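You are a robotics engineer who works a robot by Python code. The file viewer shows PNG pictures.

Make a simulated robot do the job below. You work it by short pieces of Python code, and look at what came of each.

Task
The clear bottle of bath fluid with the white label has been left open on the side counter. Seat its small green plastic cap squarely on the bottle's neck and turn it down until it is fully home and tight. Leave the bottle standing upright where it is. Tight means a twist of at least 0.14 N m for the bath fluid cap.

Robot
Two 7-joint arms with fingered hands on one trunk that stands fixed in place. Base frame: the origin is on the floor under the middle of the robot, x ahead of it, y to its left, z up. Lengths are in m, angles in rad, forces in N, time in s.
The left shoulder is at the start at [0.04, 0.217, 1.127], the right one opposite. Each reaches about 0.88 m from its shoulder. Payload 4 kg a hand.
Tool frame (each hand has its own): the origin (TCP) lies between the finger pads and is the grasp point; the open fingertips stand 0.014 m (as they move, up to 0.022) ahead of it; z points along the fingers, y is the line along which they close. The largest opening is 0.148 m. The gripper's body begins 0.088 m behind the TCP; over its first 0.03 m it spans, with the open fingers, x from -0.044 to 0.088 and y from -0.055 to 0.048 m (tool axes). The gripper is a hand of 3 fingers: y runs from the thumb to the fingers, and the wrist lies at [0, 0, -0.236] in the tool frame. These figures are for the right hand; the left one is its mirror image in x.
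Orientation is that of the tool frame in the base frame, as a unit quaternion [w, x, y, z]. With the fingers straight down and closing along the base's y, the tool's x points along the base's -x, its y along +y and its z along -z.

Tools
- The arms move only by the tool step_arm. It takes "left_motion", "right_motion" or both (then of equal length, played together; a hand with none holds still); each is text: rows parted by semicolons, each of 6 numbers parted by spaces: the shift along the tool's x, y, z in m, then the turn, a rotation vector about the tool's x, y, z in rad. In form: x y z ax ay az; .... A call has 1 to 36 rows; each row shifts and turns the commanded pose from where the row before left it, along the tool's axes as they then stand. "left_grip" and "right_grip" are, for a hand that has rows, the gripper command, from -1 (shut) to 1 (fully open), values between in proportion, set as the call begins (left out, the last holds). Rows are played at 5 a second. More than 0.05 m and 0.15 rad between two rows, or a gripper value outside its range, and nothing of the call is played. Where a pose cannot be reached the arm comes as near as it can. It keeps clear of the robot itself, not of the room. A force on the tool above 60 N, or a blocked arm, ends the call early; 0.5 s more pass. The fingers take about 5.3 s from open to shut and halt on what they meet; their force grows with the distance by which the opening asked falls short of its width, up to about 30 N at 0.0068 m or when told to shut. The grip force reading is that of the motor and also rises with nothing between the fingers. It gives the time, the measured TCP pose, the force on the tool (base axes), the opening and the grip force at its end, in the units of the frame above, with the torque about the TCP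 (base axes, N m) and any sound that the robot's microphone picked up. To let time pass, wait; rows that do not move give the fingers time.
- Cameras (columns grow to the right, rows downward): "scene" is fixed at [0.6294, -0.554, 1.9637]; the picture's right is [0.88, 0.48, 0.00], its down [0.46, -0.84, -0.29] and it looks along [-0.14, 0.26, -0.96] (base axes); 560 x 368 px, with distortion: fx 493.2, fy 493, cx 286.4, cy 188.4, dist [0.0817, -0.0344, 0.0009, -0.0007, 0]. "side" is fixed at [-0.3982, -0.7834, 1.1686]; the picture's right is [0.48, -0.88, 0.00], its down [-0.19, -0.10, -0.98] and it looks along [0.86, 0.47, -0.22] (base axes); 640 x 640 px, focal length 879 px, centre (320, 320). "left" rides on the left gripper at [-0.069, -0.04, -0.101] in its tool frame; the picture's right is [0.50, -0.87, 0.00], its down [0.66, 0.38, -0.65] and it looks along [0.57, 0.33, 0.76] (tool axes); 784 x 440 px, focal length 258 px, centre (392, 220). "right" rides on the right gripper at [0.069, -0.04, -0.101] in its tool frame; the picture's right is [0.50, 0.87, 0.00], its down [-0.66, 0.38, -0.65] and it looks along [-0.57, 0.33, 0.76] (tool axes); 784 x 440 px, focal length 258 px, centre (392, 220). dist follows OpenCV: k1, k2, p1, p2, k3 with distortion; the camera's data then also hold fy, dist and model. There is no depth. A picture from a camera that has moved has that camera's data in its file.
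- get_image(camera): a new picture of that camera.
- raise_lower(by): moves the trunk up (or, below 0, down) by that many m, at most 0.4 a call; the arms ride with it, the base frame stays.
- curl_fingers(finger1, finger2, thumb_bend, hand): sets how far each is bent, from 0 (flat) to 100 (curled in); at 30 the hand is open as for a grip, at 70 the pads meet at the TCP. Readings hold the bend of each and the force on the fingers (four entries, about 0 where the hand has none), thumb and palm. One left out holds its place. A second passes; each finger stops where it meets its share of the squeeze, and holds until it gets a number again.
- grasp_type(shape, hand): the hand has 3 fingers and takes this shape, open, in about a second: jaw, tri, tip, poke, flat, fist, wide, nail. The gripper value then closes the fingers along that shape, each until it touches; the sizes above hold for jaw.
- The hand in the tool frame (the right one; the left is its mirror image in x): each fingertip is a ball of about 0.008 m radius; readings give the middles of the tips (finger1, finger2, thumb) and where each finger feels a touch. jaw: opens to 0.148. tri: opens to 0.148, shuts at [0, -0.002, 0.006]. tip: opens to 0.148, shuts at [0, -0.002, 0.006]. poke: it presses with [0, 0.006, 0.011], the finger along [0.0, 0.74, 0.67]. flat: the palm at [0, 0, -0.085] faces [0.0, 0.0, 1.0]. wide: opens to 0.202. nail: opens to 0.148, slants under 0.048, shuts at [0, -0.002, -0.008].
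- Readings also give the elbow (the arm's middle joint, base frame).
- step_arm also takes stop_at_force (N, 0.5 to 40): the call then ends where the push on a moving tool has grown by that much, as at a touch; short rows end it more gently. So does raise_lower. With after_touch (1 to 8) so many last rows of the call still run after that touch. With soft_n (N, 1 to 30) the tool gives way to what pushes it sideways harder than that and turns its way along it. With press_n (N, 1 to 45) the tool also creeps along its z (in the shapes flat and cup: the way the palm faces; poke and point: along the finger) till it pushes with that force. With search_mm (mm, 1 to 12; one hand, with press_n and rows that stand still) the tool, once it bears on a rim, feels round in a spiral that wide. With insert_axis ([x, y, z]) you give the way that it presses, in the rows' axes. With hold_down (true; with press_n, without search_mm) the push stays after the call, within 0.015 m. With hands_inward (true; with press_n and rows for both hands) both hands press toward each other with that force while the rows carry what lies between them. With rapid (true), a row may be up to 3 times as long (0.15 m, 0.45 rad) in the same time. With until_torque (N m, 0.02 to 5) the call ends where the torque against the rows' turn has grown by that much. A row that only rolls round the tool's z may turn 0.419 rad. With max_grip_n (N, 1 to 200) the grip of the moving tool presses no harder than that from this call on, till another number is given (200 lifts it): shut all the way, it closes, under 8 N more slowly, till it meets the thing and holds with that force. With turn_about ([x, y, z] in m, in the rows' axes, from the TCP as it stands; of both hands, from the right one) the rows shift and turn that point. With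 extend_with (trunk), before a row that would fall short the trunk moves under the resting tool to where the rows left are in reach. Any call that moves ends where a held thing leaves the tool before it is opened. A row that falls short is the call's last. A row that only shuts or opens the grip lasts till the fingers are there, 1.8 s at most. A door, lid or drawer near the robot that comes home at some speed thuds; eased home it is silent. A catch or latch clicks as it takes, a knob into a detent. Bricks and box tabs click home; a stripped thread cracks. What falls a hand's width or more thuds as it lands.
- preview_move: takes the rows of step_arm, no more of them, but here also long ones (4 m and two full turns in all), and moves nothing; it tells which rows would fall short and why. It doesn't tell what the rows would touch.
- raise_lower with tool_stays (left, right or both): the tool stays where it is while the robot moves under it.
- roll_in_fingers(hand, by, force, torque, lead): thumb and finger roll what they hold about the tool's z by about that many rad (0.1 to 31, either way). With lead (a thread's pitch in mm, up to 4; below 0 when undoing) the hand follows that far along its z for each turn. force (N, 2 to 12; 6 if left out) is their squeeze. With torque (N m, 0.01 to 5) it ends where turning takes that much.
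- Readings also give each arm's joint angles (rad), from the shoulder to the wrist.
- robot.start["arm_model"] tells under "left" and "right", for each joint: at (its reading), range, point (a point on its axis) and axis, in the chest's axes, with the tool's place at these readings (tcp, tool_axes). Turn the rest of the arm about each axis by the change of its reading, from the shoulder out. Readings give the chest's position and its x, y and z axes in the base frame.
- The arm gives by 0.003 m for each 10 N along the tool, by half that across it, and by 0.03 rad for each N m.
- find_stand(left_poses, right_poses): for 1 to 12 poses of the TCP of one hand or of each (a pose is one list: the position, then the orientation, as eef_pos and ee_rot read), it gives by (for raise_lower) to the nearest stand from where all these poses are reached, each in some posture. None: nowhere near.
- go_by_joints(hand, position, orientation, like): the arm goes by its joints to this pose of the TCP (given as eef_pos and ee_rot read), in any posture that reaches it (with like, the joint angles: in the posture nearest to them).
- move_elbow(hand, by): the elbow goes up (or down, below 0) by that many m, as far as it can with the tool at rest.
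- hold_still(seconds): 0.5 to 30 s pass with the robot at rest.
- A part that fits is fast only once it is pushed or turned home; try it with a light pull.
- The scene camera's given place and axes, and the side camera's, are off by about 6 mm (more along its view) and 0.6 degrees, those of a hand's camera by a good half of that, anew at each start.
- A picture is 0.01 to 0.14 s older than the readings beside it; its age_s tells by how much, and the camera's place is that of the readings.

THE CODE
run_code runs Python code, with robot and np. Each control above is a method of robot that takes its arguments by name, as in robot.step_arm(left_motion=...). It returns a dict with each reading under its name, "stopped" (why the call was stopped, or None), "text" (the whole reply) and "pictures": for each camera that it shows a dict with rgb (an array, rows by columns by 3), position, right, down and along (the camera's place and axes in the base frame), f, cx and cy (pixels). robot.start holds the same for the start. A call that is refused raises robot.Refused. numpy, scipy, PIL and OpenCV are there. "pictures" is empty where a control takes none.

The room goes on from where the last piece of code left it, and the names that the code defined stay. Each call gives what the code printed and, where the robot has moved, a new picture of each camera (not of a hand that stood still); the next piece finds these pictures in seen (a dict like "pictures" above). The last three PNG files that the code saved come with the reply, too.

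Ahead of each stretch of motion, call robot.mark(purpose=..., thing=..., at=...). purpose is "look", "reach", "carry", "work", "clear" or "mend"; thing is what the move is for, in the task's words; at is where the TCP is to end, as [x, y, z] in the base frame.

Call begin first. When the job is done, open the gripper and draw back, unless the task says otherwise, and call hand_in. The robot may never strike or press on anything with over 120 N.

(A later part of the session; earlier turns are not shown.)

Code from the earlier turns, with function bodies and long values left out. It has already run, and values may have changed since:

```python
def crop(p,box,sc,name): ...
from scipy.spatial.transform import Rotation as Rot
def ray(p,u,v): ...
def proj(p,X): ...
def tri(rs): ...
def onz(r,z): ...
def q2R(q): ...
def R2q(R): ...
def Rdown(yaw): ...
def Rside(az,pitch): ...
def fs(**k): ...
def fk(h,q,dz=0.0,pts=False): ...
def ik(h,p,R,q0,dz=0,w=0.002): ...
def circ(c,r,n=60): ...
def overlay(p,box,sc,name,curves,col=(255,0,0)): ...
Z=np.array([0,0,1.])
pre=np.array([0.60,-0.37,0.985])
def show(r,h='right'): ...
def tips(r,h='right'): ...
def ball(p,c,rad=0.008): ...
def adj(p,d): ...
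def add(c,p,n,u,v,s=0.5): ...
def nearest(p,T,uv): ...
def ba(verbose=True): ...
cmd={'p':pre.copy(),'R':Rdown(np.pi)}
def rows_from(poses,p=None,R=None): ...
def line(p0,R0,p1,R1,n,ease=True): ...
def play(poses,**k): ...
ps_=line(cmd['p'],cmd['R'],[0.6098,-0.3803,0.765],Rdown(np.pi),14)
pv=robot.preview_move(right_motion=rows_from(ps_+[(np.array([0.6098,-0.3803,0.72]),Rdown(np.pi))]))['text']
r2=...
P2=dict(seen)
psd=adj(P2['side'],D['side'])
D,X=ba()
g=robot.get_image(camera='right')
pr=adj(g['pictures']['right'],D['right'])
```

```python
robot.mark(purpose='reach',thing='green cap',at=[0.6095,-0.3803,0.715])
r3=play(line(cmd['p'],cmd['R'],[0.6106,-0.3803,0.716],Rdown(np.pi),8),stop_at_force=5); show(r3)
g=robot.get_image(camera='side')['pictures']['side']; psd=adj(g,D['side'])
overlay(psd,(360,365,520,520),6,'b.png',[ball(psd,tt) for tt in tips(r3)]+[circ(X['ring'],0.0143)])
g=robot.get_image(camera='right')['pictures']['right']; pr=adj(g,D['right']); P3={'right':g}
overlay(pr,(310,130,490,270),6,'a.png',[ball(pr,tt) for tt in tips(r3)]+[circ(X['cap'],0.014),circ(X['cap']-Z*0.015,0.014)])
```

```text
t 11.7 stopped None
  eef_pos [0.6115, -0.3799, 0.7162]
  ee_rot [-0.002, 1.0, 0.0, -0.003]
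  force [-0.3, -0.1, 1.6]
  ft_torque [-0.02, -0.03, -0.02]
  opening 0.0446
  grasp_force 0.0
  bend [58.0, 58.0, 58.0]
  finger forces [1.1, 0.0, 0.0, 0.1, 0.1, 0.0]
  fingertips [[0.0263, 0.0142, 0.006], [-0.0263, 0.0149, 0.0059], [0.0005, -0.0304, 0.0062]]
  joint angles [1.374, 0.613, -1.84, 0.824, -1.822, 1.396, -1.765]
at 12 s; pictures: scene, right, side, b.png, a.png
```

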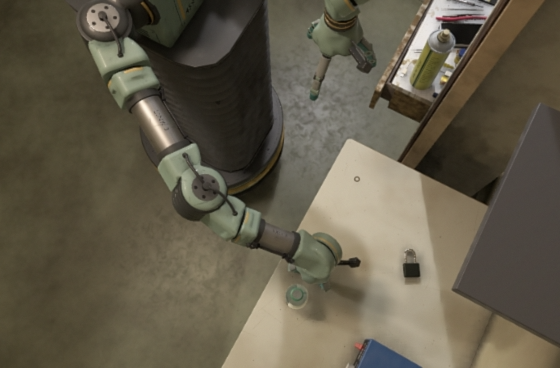

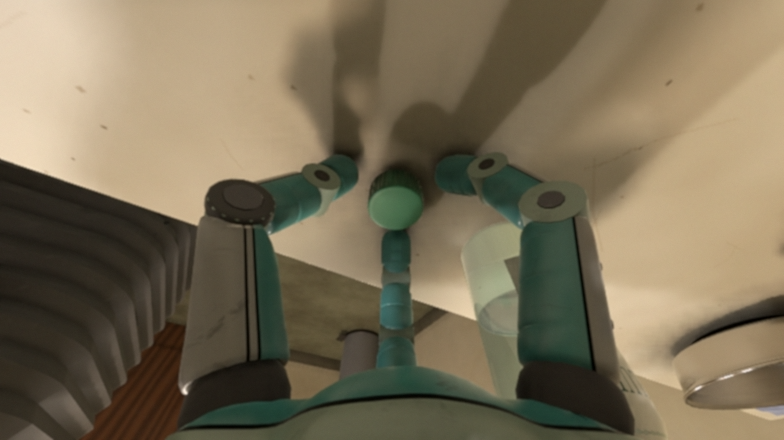

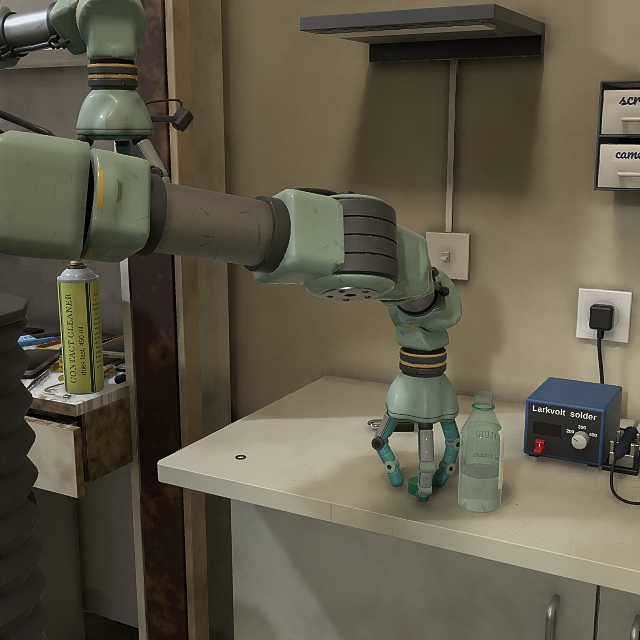

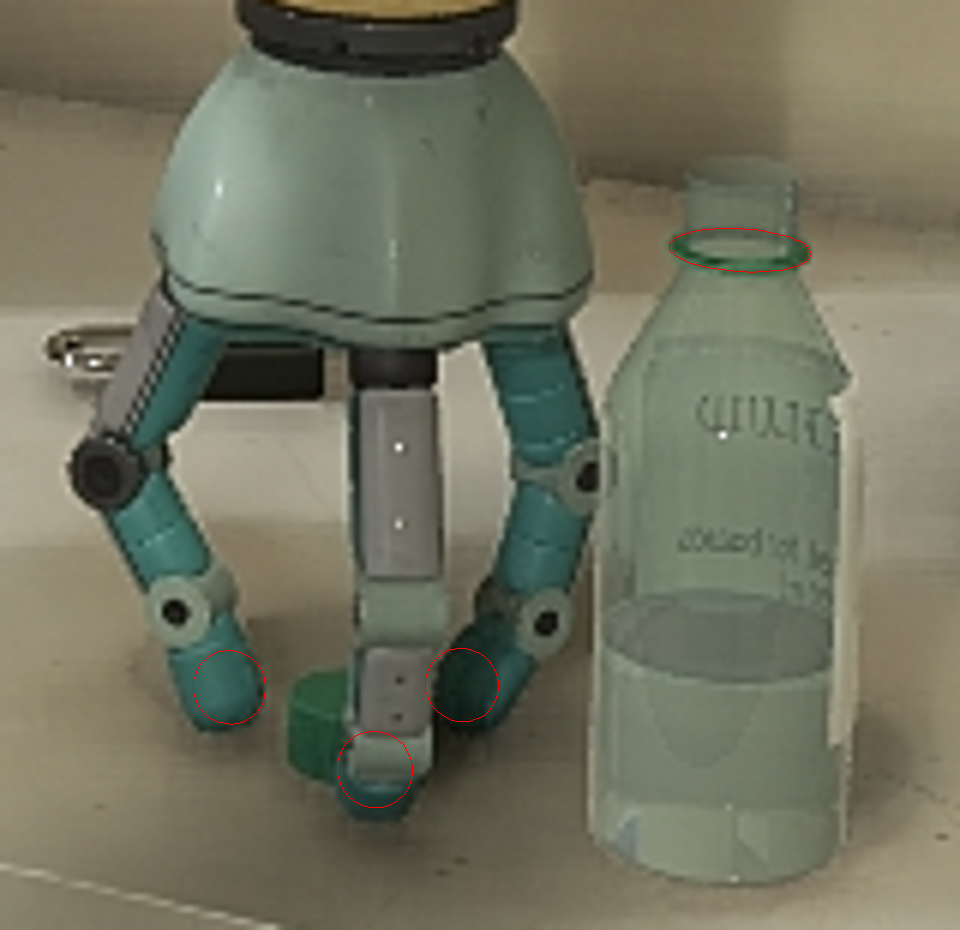

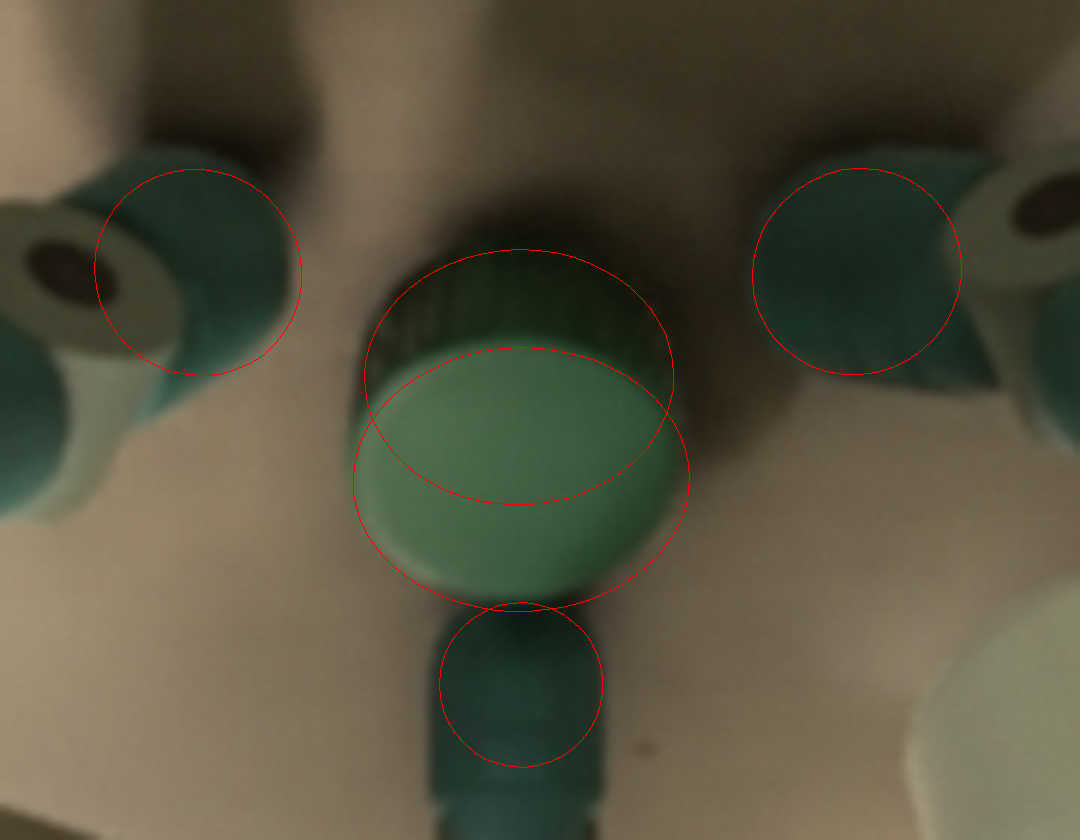

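```python
p=cmd['p']+[0,0,0.0006]
r4=play([(p,cmd['R'])]*5,right_grip=-1,max_grip_n=20); show(r4); print(r4['text'])
def look(r,box_s=(360,365,520,520),box_r=(310,130,490,270),extra=[]):
    gs=robot.get_image(camera='side')['pictures']['side']; gr=robot.get_image(camera='right')['pictures']['right']
    overlay(adj(gs,D['side']),box_s,int(1000/(box_s[2]-box_s[0])),'b.png',extra)
    overlay(adj(gr,D['right']),box_r,int(1100/(box_r[2]-box_r[0])),'a.png',extra)
    return {'side':gs,'right':gr}
P4=look(r4)
```

```text
t 13.9 stopped None
  eef_pos [0.6118, -0.3804, 0.716]
  ee_rot [-0.001, 1.0, 0.0, -0.003]
  force [0.3, -0.3, 0.1]
  ft_torque [-0.03, -0.01, -0.01]
  opening 0.0231
  grasp_force 13.6
  bend [64.0, 64.0, 64.0]
  finger forces [12.3, 13.6, 0.0, 0.0, 13.4, 0.0]
  fingertips [[0.0163, 0.01, 0.0049], [-0.0168, 0.0098, 0.0057], [-0.0001, -0.0193, 0.0057]]
  joint angles [1.372, 0.611, -1.838, 0.819, -1.82, 1.396, -1.77]
time_s: 13.9
left_eef_pos: [0.452, -0.0321, 1.0656]
left_ee_rot: [-0.001, 0.0, 1.0, 0.001]
left_force: [-0.5, 0.8, -0.6]
left_mean force: [-0.08, -0.17, 0.12]
left_ft_torque: [-0.01, 0.03, -0.01]
left_opening: 0.1478
left_grasp_force: 0.1
left_shape: jaw
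left_bend: [30.0, 30.0, 30.0]
left_finger forces: [0.0, 0.0, 0.0, 0.0, 0.0, 0.1]
left_fingertips: [[-0.072, 0.0411, 0.0058], [0.0713, 0.0415, 0.0065], [-0.0001, -0.082, 0.0056]]
left_joint angles: [1.937, 0.14, -1.503, 1.541, -1.925, 2.091, -0.846]
left_elbow: [0.3818, 0.2387, 1.2596]
right_eef_pos: [0.6118, -0.3804, 0.716]
right_ee_rot: [-0.001, 1.0, 0.0, -0.003]
right_force: [0.3, -0.3, 0.1]
right_mean force: [-0.19, 0.05, 0.2]
right_ft_torque: [-0.03, -0.01, -0.01]
right_opening: 0.0231
right_grasp_force: 13.6
right_shape: jaw
right_bend: [64.0, 64.0, 64.0]
right_finger forces: [12.3, 13.6, 0.0, 0.0, 13.4, 0.0]
right_fingertips: [[0.0163, 0.01, 0.0049], [-0.0168, 0.0098, 0.0057], [-0.0001, -0.0193, 0.0057]]
right_touch: [[0.0126, 0.0065, 0.0048], [-0.0134, 0.0077, 0.006], [-0.0009, -0.014, 0.0059]]
right_joint angles: [1.372, 0.611, -1.838, 0.819, -1.82, 1.396, -1.77]
right_elbow: [0.3466, -0.4029, 1.0555]
right joints allow a turn about the tool's z of: [4.887, -1.222]
trunk travel left (down, up): [-0.297, 0.209]
chest position: [0.0061, -0.0016, 1.1258]
chest axes: [[1.0, 0.0, -0.0051], [0.0, 1.0, 0.0015], [0.0051, -0.0015, 1.0]]
at 14 s; pictures: scene, right, side, b.png, a.png
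```

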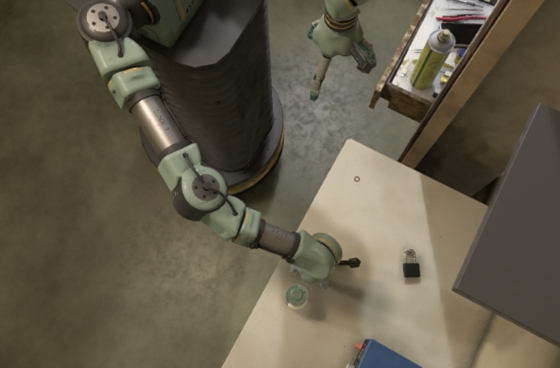

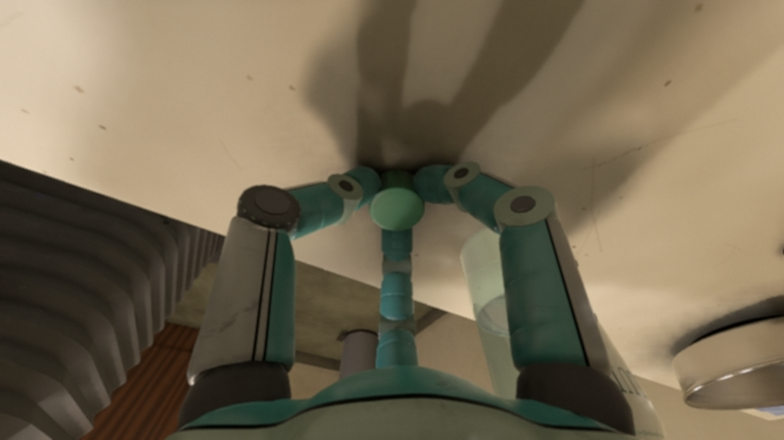

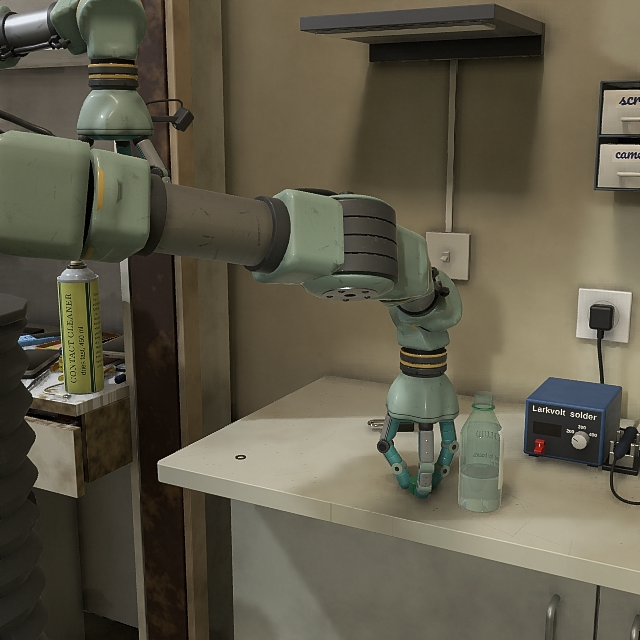

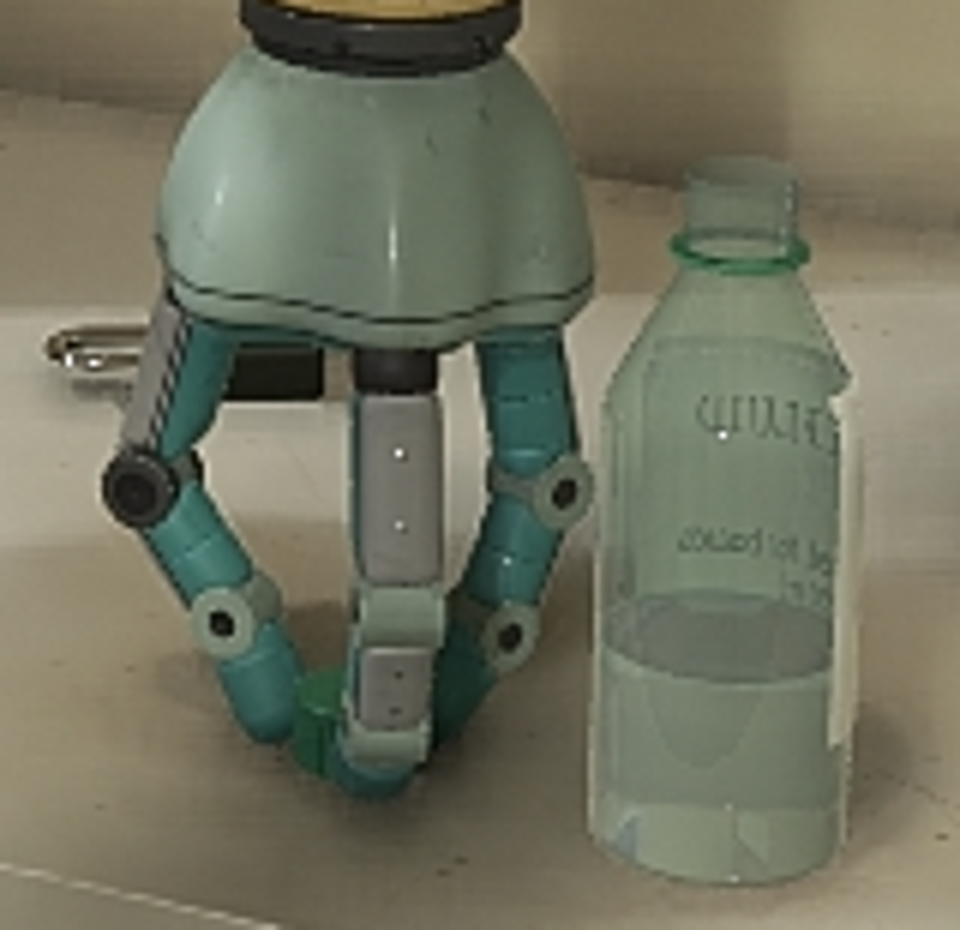

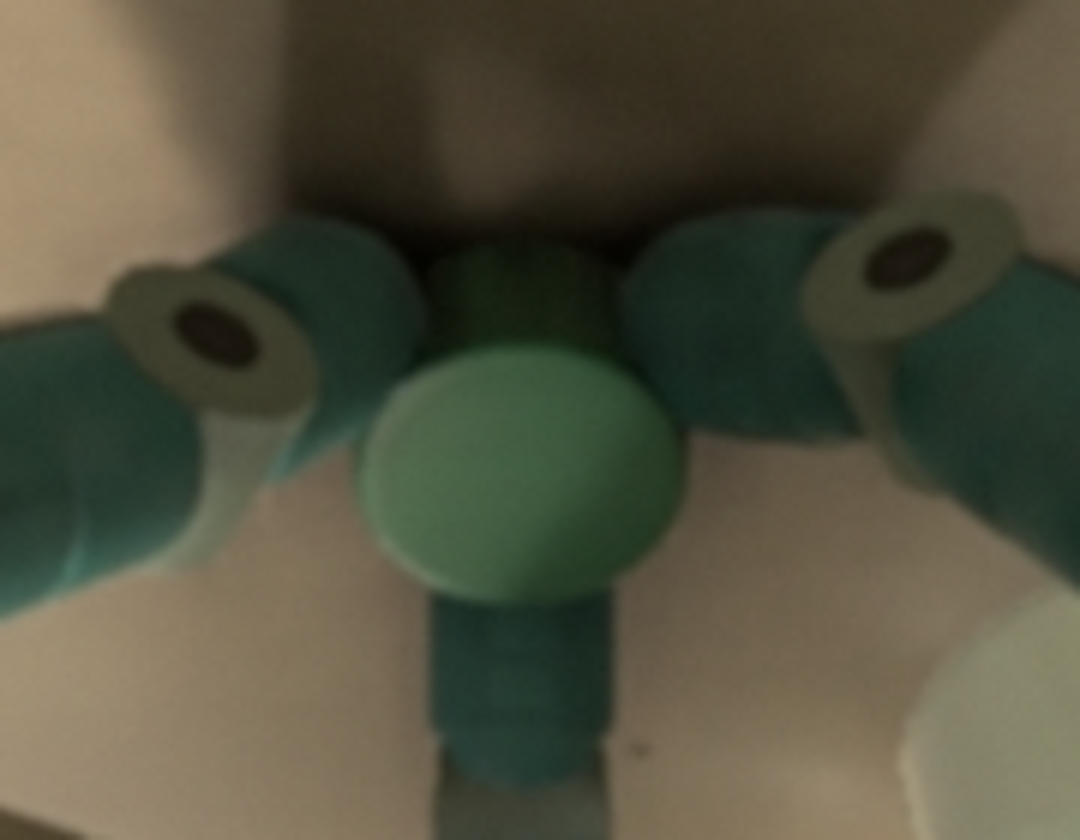

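```python
Y0=np.pi+0.76
def bez(Pts,s):
    Pts=[np.array(p,float) for p in Pts]
    while len(Pts)>1: Pts=[a*(1-s)+b*s for a,b in zip(Pts[:-1],Pts[1:])]
    return Pts[0]
tgt=np.array([X['ring'][0],X['ring'][1],0.888])
ctrl=[cmd['p'],cmd['p']+[0,0.004,0.13],[0.610,-0.375,0.925],[tgt[0],tgt[1]+0.01,0.915],tgt]
n=18; s=np.arange(1,n+1)/n; s=0.3*s+0.7*(3*s**2-2*s**3)
def sm(x): x=np.clip(x,0,1); return 3*x*x-2*x**3
ps_=[(bez(ctrl,k),Rdown(np.pi+0.76*sm((k-0.2)/0.8))) for k in s]
for p,R in ps_: print(p)
pv=robot.preview_move(right_motion=rows_from(ps_))['text']; print(pv)
if 'short' not in pv:
    robot.mark(purpose='carry',thing='green cap',at=[float(tgt[0]),float(tgt[1]),0.855])
    r5=play(ps_); show(r5)
    P5=look(r5,(420,300,550,440),(320,110,480,250),[circ(X['ring'],0.0135),circ(X['ring']+Z*0.0165,0.0113)])
```

```text
[ 0.6106 -0.3799  0.7283]
[ 0.6106 -0.3795  0.7454]
[ 0.6105 -0.3791  0.7662]
[ 0.6105 -0.3792  0.7893]
[ 0.6103 -0.3802  0.813 ]
[ 0.6101 -0.3826  0.8358]
[ 0.6097 -0.3867  0.8565]
[ 0.6093 -0.3928  0.874 ]
[ 0.6087 -0.4009  0.8876]
[ 0.6081 -0.4105  0.8971]
[ 0.6075 -0.4211  0.9026]
[ 0.6069 -0.4317  0.9046]
[ 0.6064 -0.4415  0.9039]
[ 0.6059 -0.4497  0.9013]
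[ 0.6057 -0.456   0.8977]
[ 0.6055 -0.4602  0.8938]
[ 0.6054 -0.4626  0.8904]
[ 0.6054 -0.4638  0.888 ]
every row is in reach
right fingertips at the last pose, as now bent (base frame): [[0.623, -0.459, 0.883], [0.6, -0.483, 0.882], [0.592, -0.45, 0.882]]
t 18.0 stopped None
  eef_pos [0.6055, -0.4626, 0.8878]
  ee_rot [-0.002, 0.929, 0.369, 0.0]
  force [0.0, 0.6, 0.4]
  ft_torque [0.02, -0.01, -0.04]
  opening 0.0232
  grasp_force 13.8
  bend [65.0, 64.0, 64.0]
  finger forces [11.9, 14.6, 0.0, 0.0, 13.4, 0.1]
  fingertips [[0.0159, 0.0102, 0.0053], [-0.0168, 0.0098, 0.0057], [-0.0001, -0.0193, 0.0057]]
  joint angles [1.731, 0.756, -1.986, 0.848, -1.796, 1.703, -2.8]
at 18 s; pictures: scene, right, side, b.png, a.png
```

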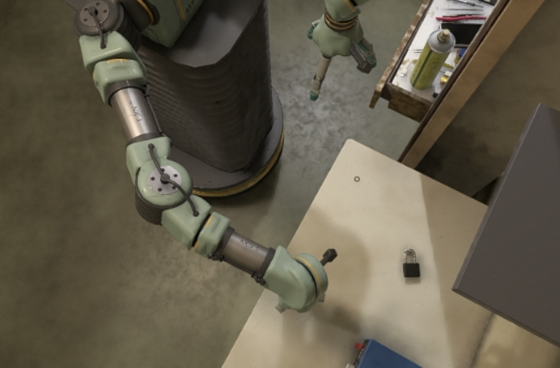

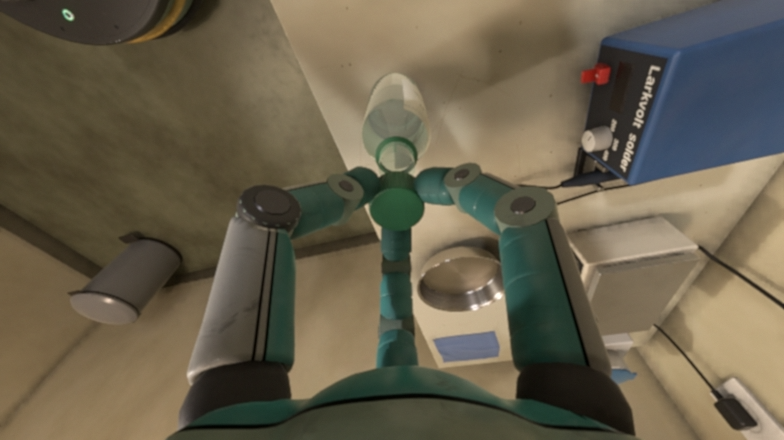

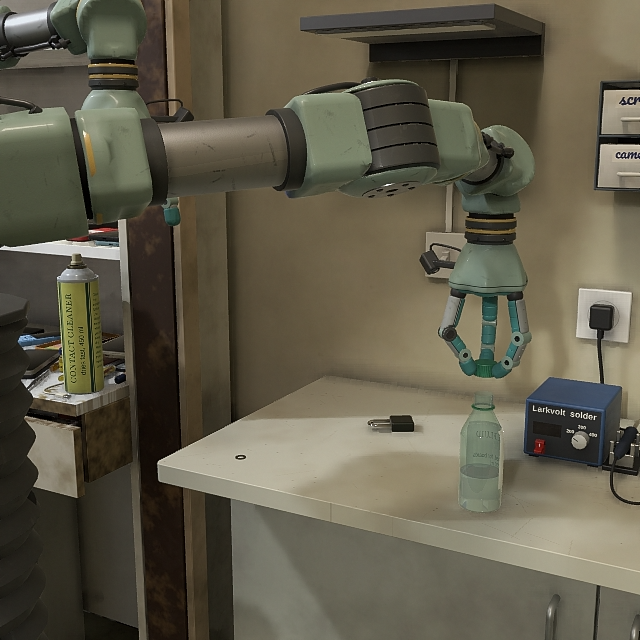

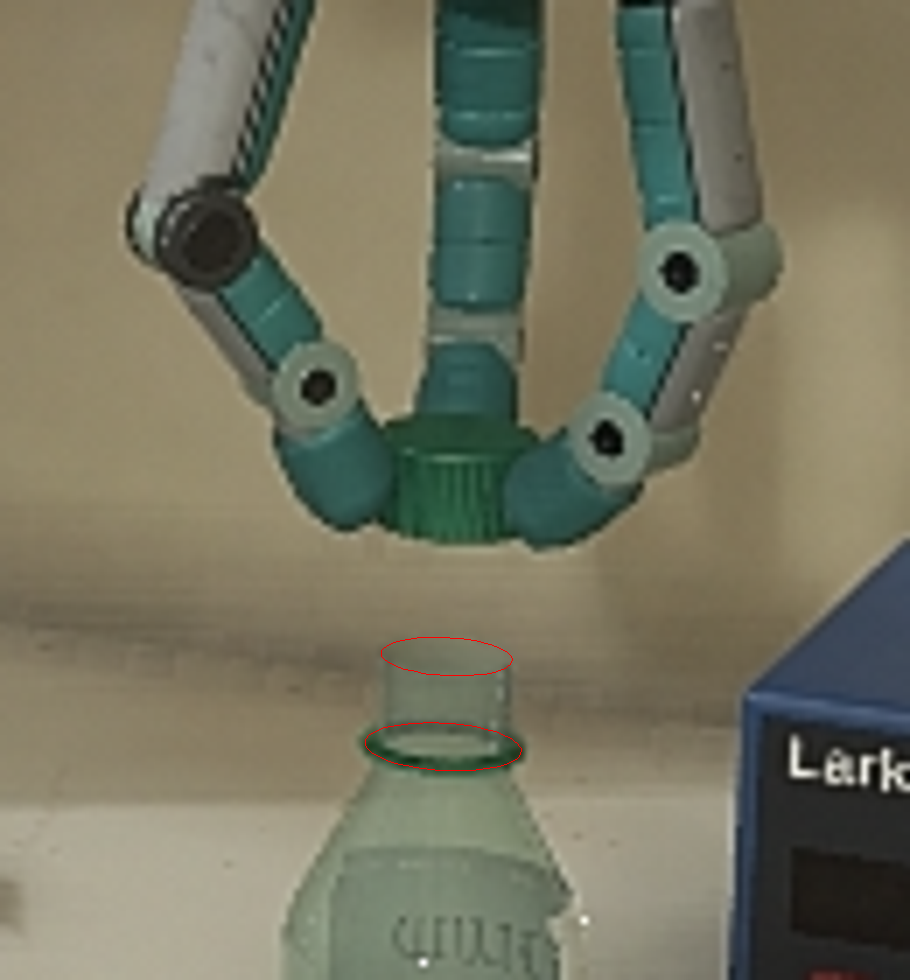

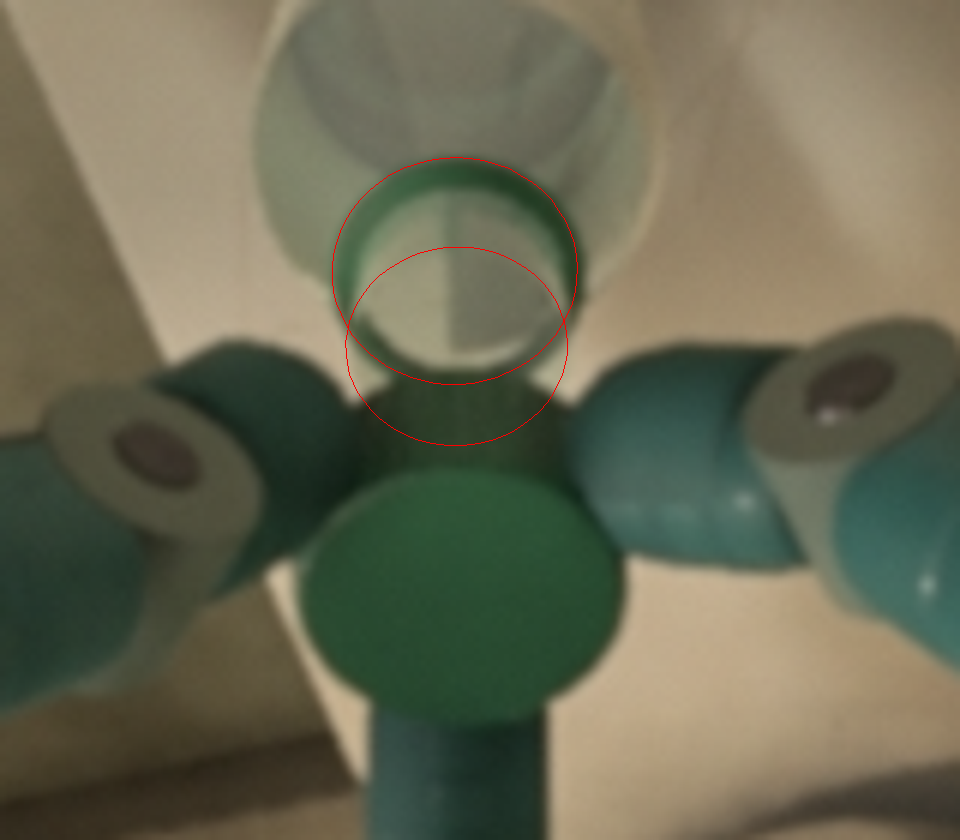

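```python
def avg(cam,n=4):
    gs=[robot.get_image(camera=cam)['pictures'][cam] for _ in range(n)]
    g=dict(gs[0]); g['rgb']=np.mean([x['rgb'] for x in gs],0).round().astype(np.uint8); return g
gs=adj(avg('side'),D['side']); gr=adj(avg('right'),D['right'])
cap,e=tri([ray(gs,420+461.5/7,300+436/7),ray(gr,320+462/6,110+602/6)]); print(cap,e)
ring,e=tri([ray(gs,420+443.5/7,300+746/7),ray(gr,320+458.5/6,110+277/6)]); print(ring,e, ring-cap)
cv=[circ(cap,0.0139),circ(cap-Z*0.015,0.0139),circ(ring,0.014),circ(ring+Z*0.0165,0.011)]
overlay(gs,(455,345,515,420),14,'b.png',cv); overlay(gr,(350,125,445,240),9,'a.png',cv)
print(gr['position'],P5['right']['position'])
```

```text
[ 0.6051 -0.4651  0.8873] [0.0001, 0.0001]
[ 0.6058 -0.464   0.8307] [0.0001, 0.0001] [ 0.0007  0.0011 -0.0566]
[ 0.6253 -0.3885  0.9881] [ 0.6287 -0.389   0.9878]
at 18 s; pictures: b.png, a.png
```

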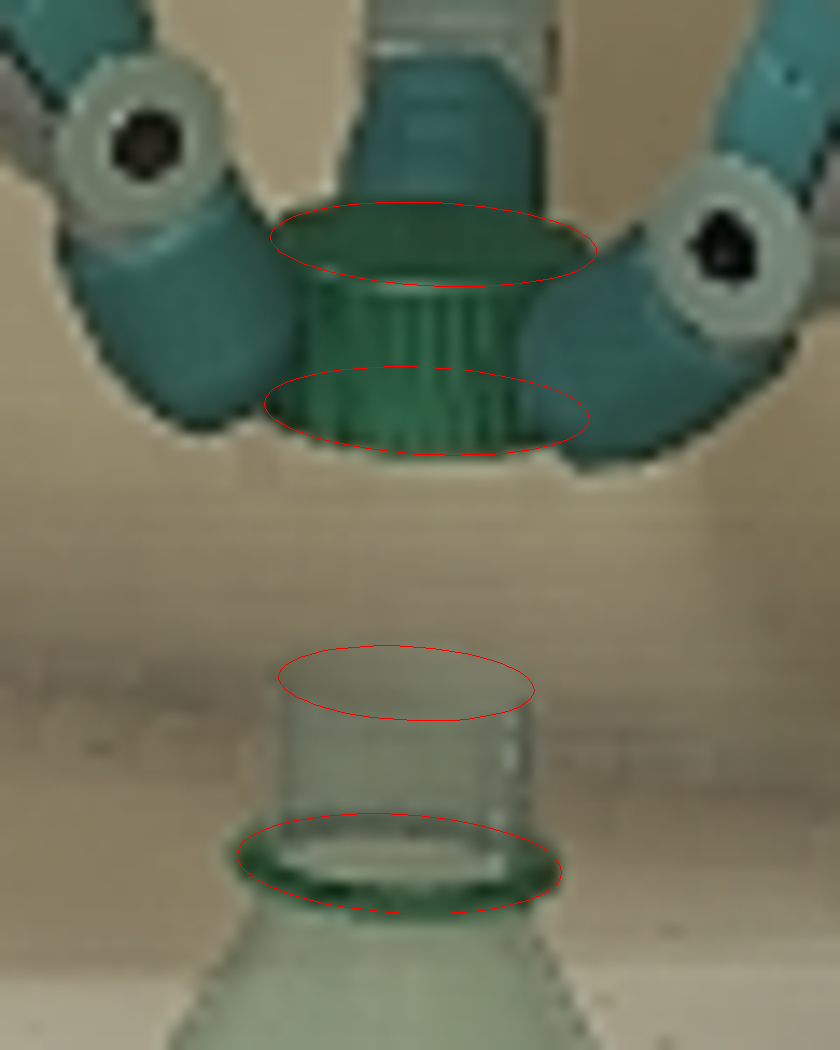

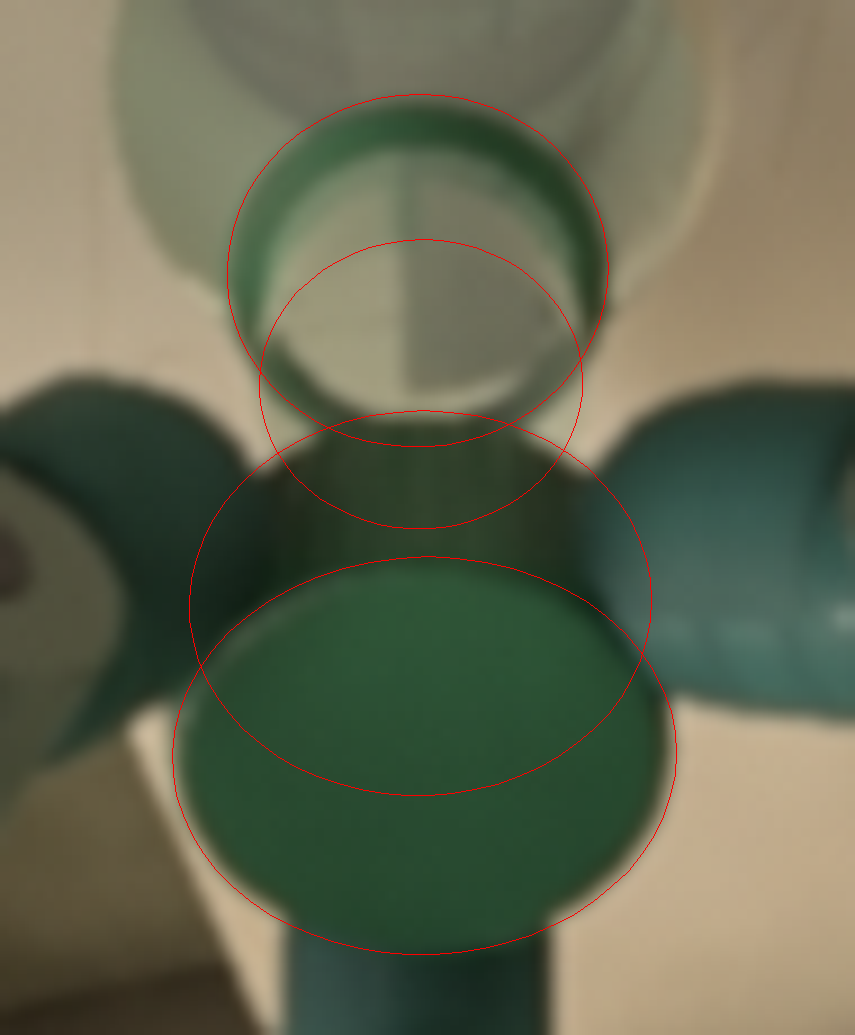

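```python
r6=play(line(cmd['p'],cmd['R'],cmd['p']+[0.0007,0.0011,-0.022],cmd['R'],4)); show(r6)
gs=adj(avg('side'),D['side']); gr=adj(avg('right'),D['right'])
capT=tri([ray(gs,420+461.5/7,300+436/7),ray(gr,320+462/6,110+602/6)])
zc=cap[2]-0.022
c_h=onz(ray(gr,320+462/6,110+602/6),gr['position'][2]-(0.9881-0.8873)); print(c_h)
top=np.array([ring[0],ring[1],zc])
overlay(gs,(455,355,515,420),15,'b.png',[circ(top,0.0139),circ(top-Z*0.015,0.0139),circ(ring,0.014)])
overlay(gr,(350,135,445,240),9,'a.png',[circ(c_h,0.0137),circ(c_h-Z*(zc-ring[2]),0.0137)])
```

```text
t 19.3 stopped None
  eef_pos [0.606, -0.4627, 0.8647]
  ee_rot [-0.002, 0.929, 0.369, 0.0]
  force [1.0, 0.8, 0.3]
  ft_torque [0.01, -0.02, 0.0]
  opening 0.0236
  grasp_force 13.8
  bend [65.0, 64.0, 64.0]
  finger forces [12.3, 15.0, 0.0, 0.1, 13.4, 0.0]
  fingertips [[0.0159, 0.0102, 0.0053], [-0.0185, 0.0105, 0.0063], [-0.0001, -0.0193, 0.0057]]
  joint angles [1.684, 0.752, -1.972, 0.843, -1.787, 1.658, -2.78]
[ 0.6054 -0.4627  0.8656]
at 19 s; pictures: scene, right, side, b.png, a.png
```

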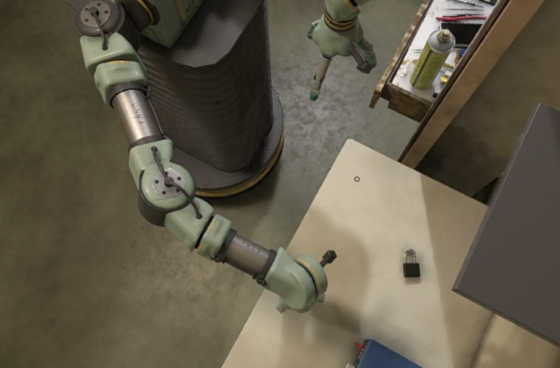

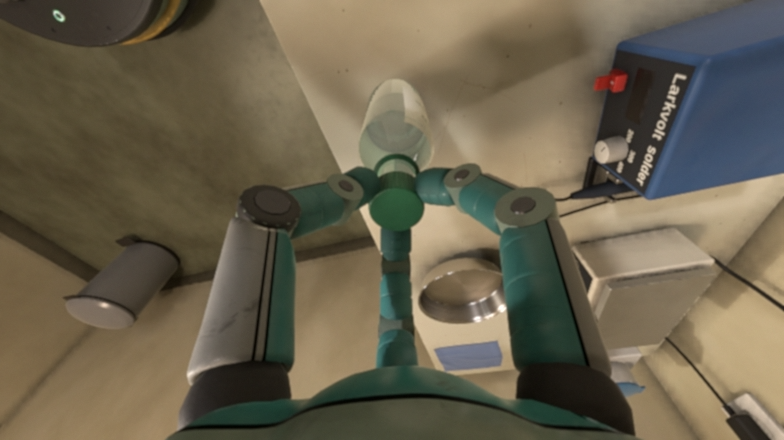

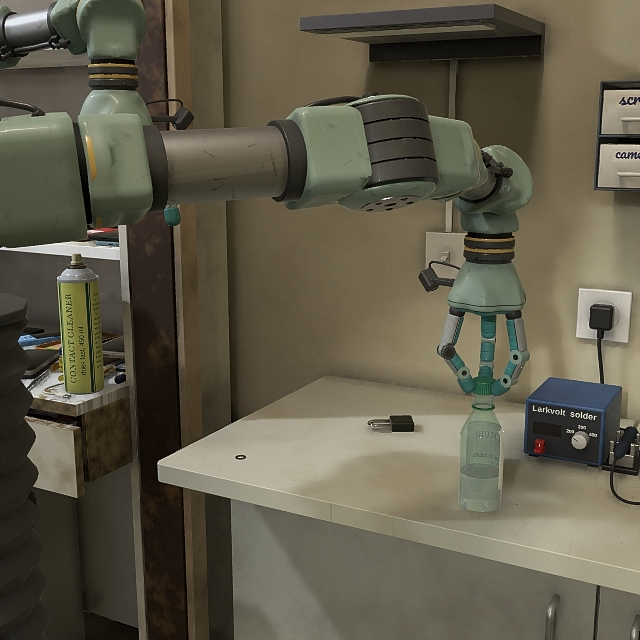

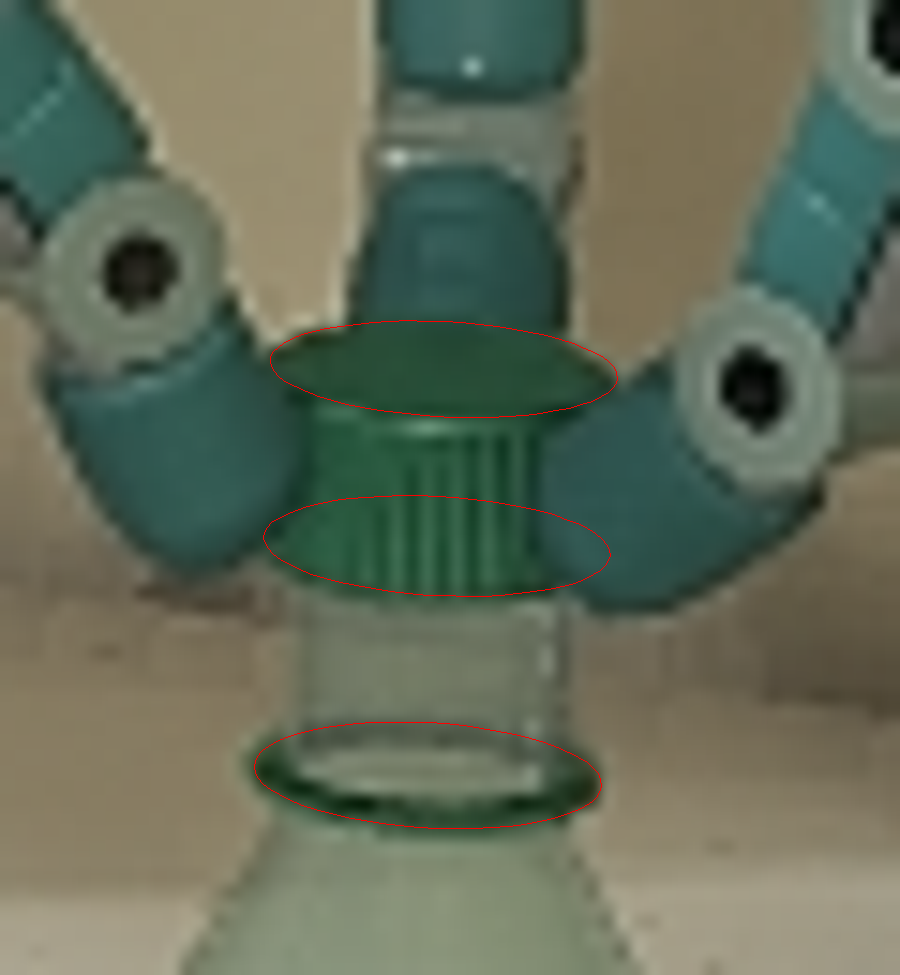

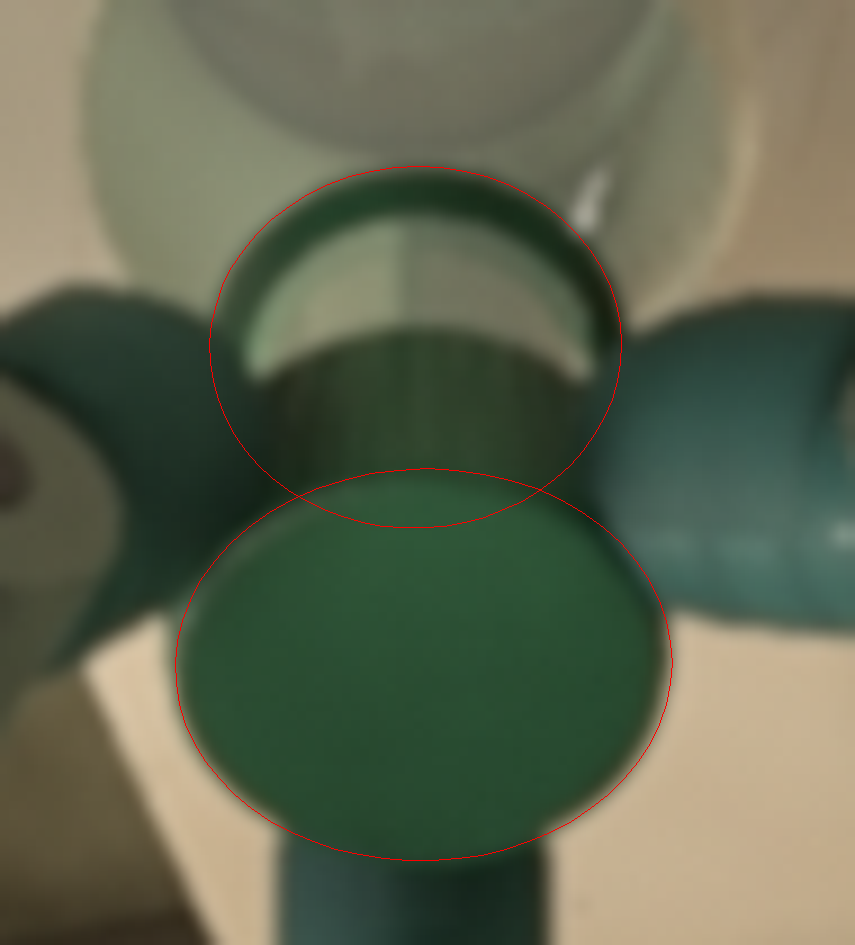

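```python
pbefore=cmd['p'].copy()
r7=play(line(cmd['p'],cmd['R'],cmd['p']+[0,0,-0.016],cmd['R'],11,ease=False),stop_at_force=4); show(r7); print(r7['text'][:300])
def look2(extra=[]):
    gs=adj(avg('side'),D['side']); gr=adj(avg('right'),D['right'])
    overlay(gs,(435,350,530,520),7,'b.png',[circ(ring,0.014)]+extra)
    overlay(gr,(320,60,480,250),6,'a.png',extra)
    return gs,gr
G7=look2()
```

```text
t 21.0 stopped stopped in row 6 (right hand): the force on the tool changed by as much as was asked; the commanded pose now lies on the row's line, as far along as the tool got
  eef_pos [0.6068, -0.4617, 0.8624]
  ee_rot [-0.002, 0.929, 0.369, 0.0]
  force [0.0, 0.2, 1.1]
  ft_torque [-0.02, 0.02, 0.03]
  opening 0.0237
  grasp_force 20.1
  bend [65.0, 64.0, 64.0]
  finger forces [16.5, 19.8, 0.0, 0.1, 18.3, 0.0]
  fingertips [[0.0155, 0.0083, 0.0048], [-0.0167, 0.0098, 0.0051], [0.0, -0.0183, 0.0062]]
  joint angles [1.679, 0.75, -1.97, 0.841, -1.787, 1.653, -2.775]
time_s: 21.0
left_eef_pos: [0.4521, -0.0322, 1.0654]
left_ee_rot: [-0.001, 0.0, 1.0, 0.001]
left_force: [0.1, 0.1, -0.6]
left_ft_torque: [0.03, 0.03, -0.02]
left_opening: 0.1478
left_grasp_force: 0.0
left_shape: jaw
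left_bend: [30.0, 30.0, 30.0]
left_finger forces: [0.0, 0.1, 0.0, 0.1, 0.0, 0.1]
lef
at 21 s; pictures: scene, side, b.png, a.png
```

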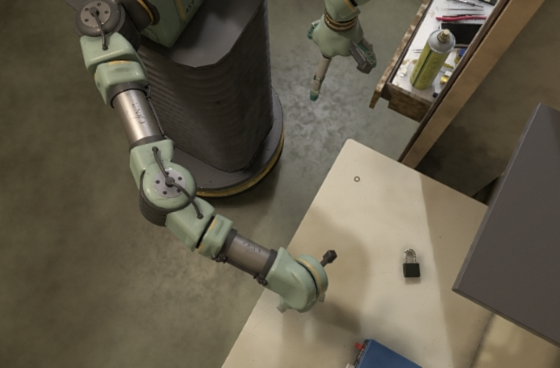

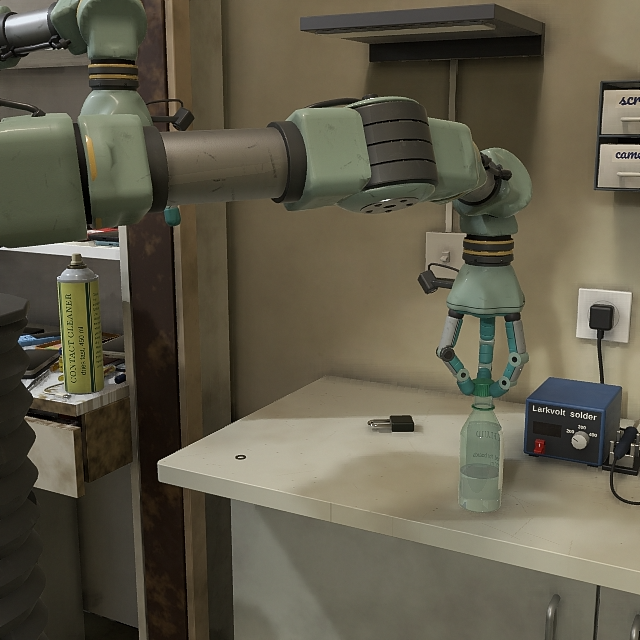

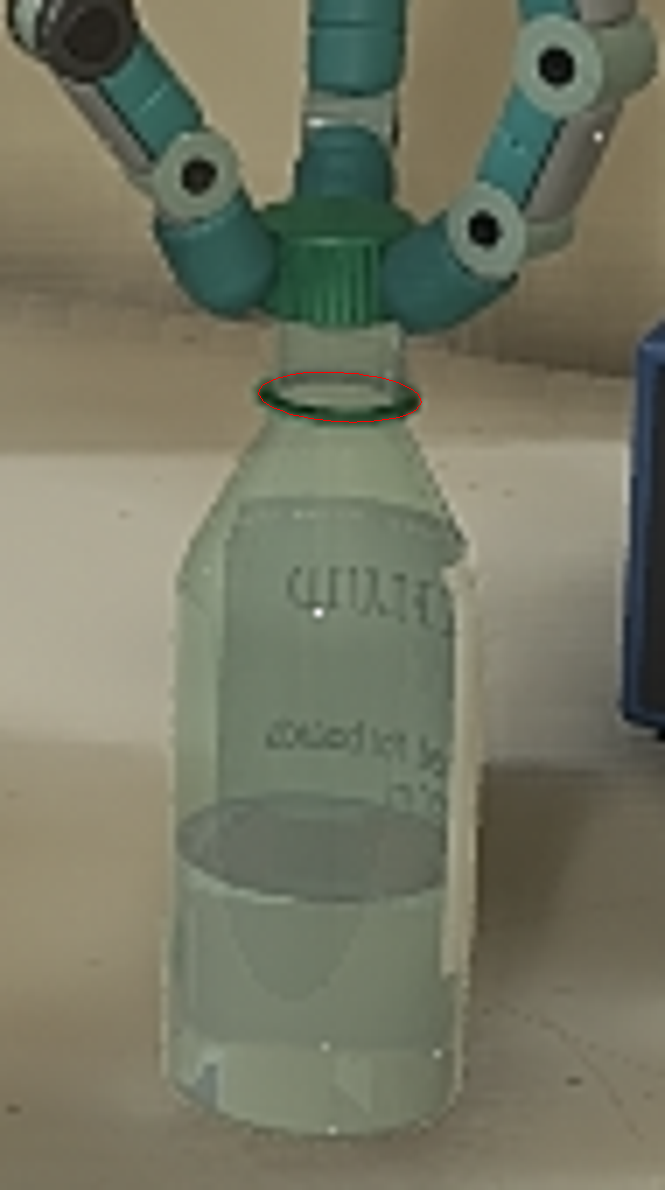

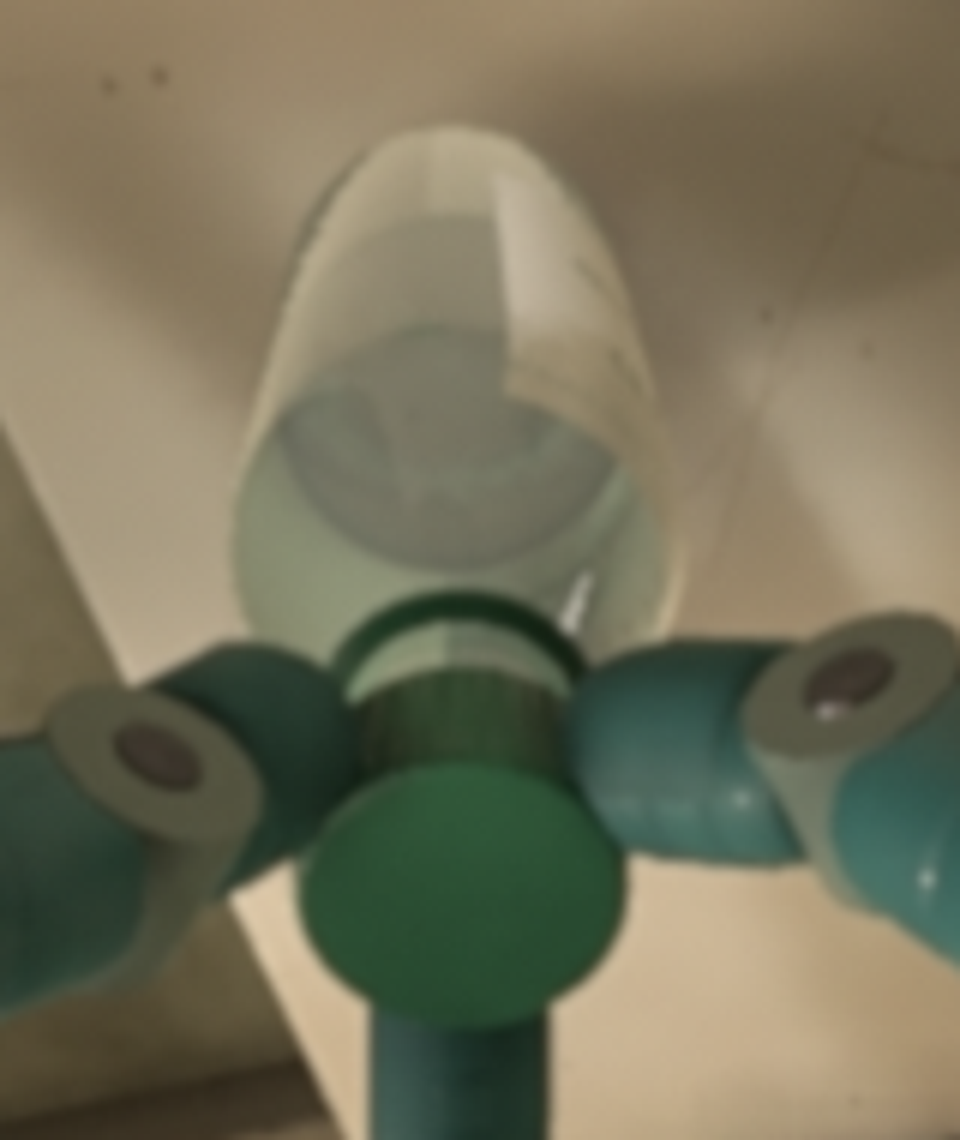

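```python
gs,gr=G7
zc=0.8622
c_h=onz(ray(gr,320+462/6,110+602/6),gr['position'][2]-(0.9881-0.8873)); print(c_h)
top=np.array([ring[0],ring[1],zc])
overlay(gs,(455,355,515,420),15,'b.png',[circ(top,0.0139),circ(top-Z*0.015,0.0139),circ(ring,0.014)])
overlay(gr,(350,135,445,240),9,'a.png',[circ(c_h,0.0137),circ(c_h-Z*(zc-ring[2]),0.0137)])
for rr in (r5,r6,r7): print(fk('right',rr['right_joint angles'])[0],rr['chest position'])
print(r7['text'][600:])
```

```text
[ 0.6063 -0.4623  0.8635]
[ 0.6008 -0.4623  0.8922] [0.006, -0.0019, 1.1258]
[ 0.6014 -0.4605  0.8693] [0.006, -0.002, 1.1258]
[ 0.602  -0.46    0.8671] [0.0059, -0.0019, 1.1258]
, 0.2, 1.1]
right_ft_torque: [-0.02, 0.02, 0.03]
right_opening: 0.0237
right_grasp_force: 20.1
right_shape: jaw
right_bend: [65.0, 64.0, 64.0]
right_finger forces: [16.5, 19.8, 0.0, 0.1, 18.3, 0.0]
right_fingertips: [[0.0155, 0.0083, 0.0048], [-0.0167, 0.0098, 0.0051], [0.0, -0.0183, 0.0062]]
right_touch: [[0.0119, 0.0067, 0.0048], [-0.0133, 0.0077, 0.0052], [-0.0015, -0.014, 0.0053]]
right_joint angles: [1.679, 0.75, -1.97, 0.841, -1.787, 1.653, -2.775]
right_elbow: [0.3242, -0.4476, 1.1444]
right joints allow a turn about the tool's z of: [5.934, -0.175]
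trunk travel left (down, up): [-0.297, 0.209]
chest position: [0.0059, -0.0019, 1.1258]
chest axes: [[1.0, 0.0, -0.005], [0.0, 1.0, 0.0017], [0.005, -0.0017, 1.0]]
stopped in row 6 (right hand): the force on the tool changed by as much as was asked; the commanded pose now lies on the row's line, as far along as the tool got
at 21 s; pictures: b.png, a.png
```

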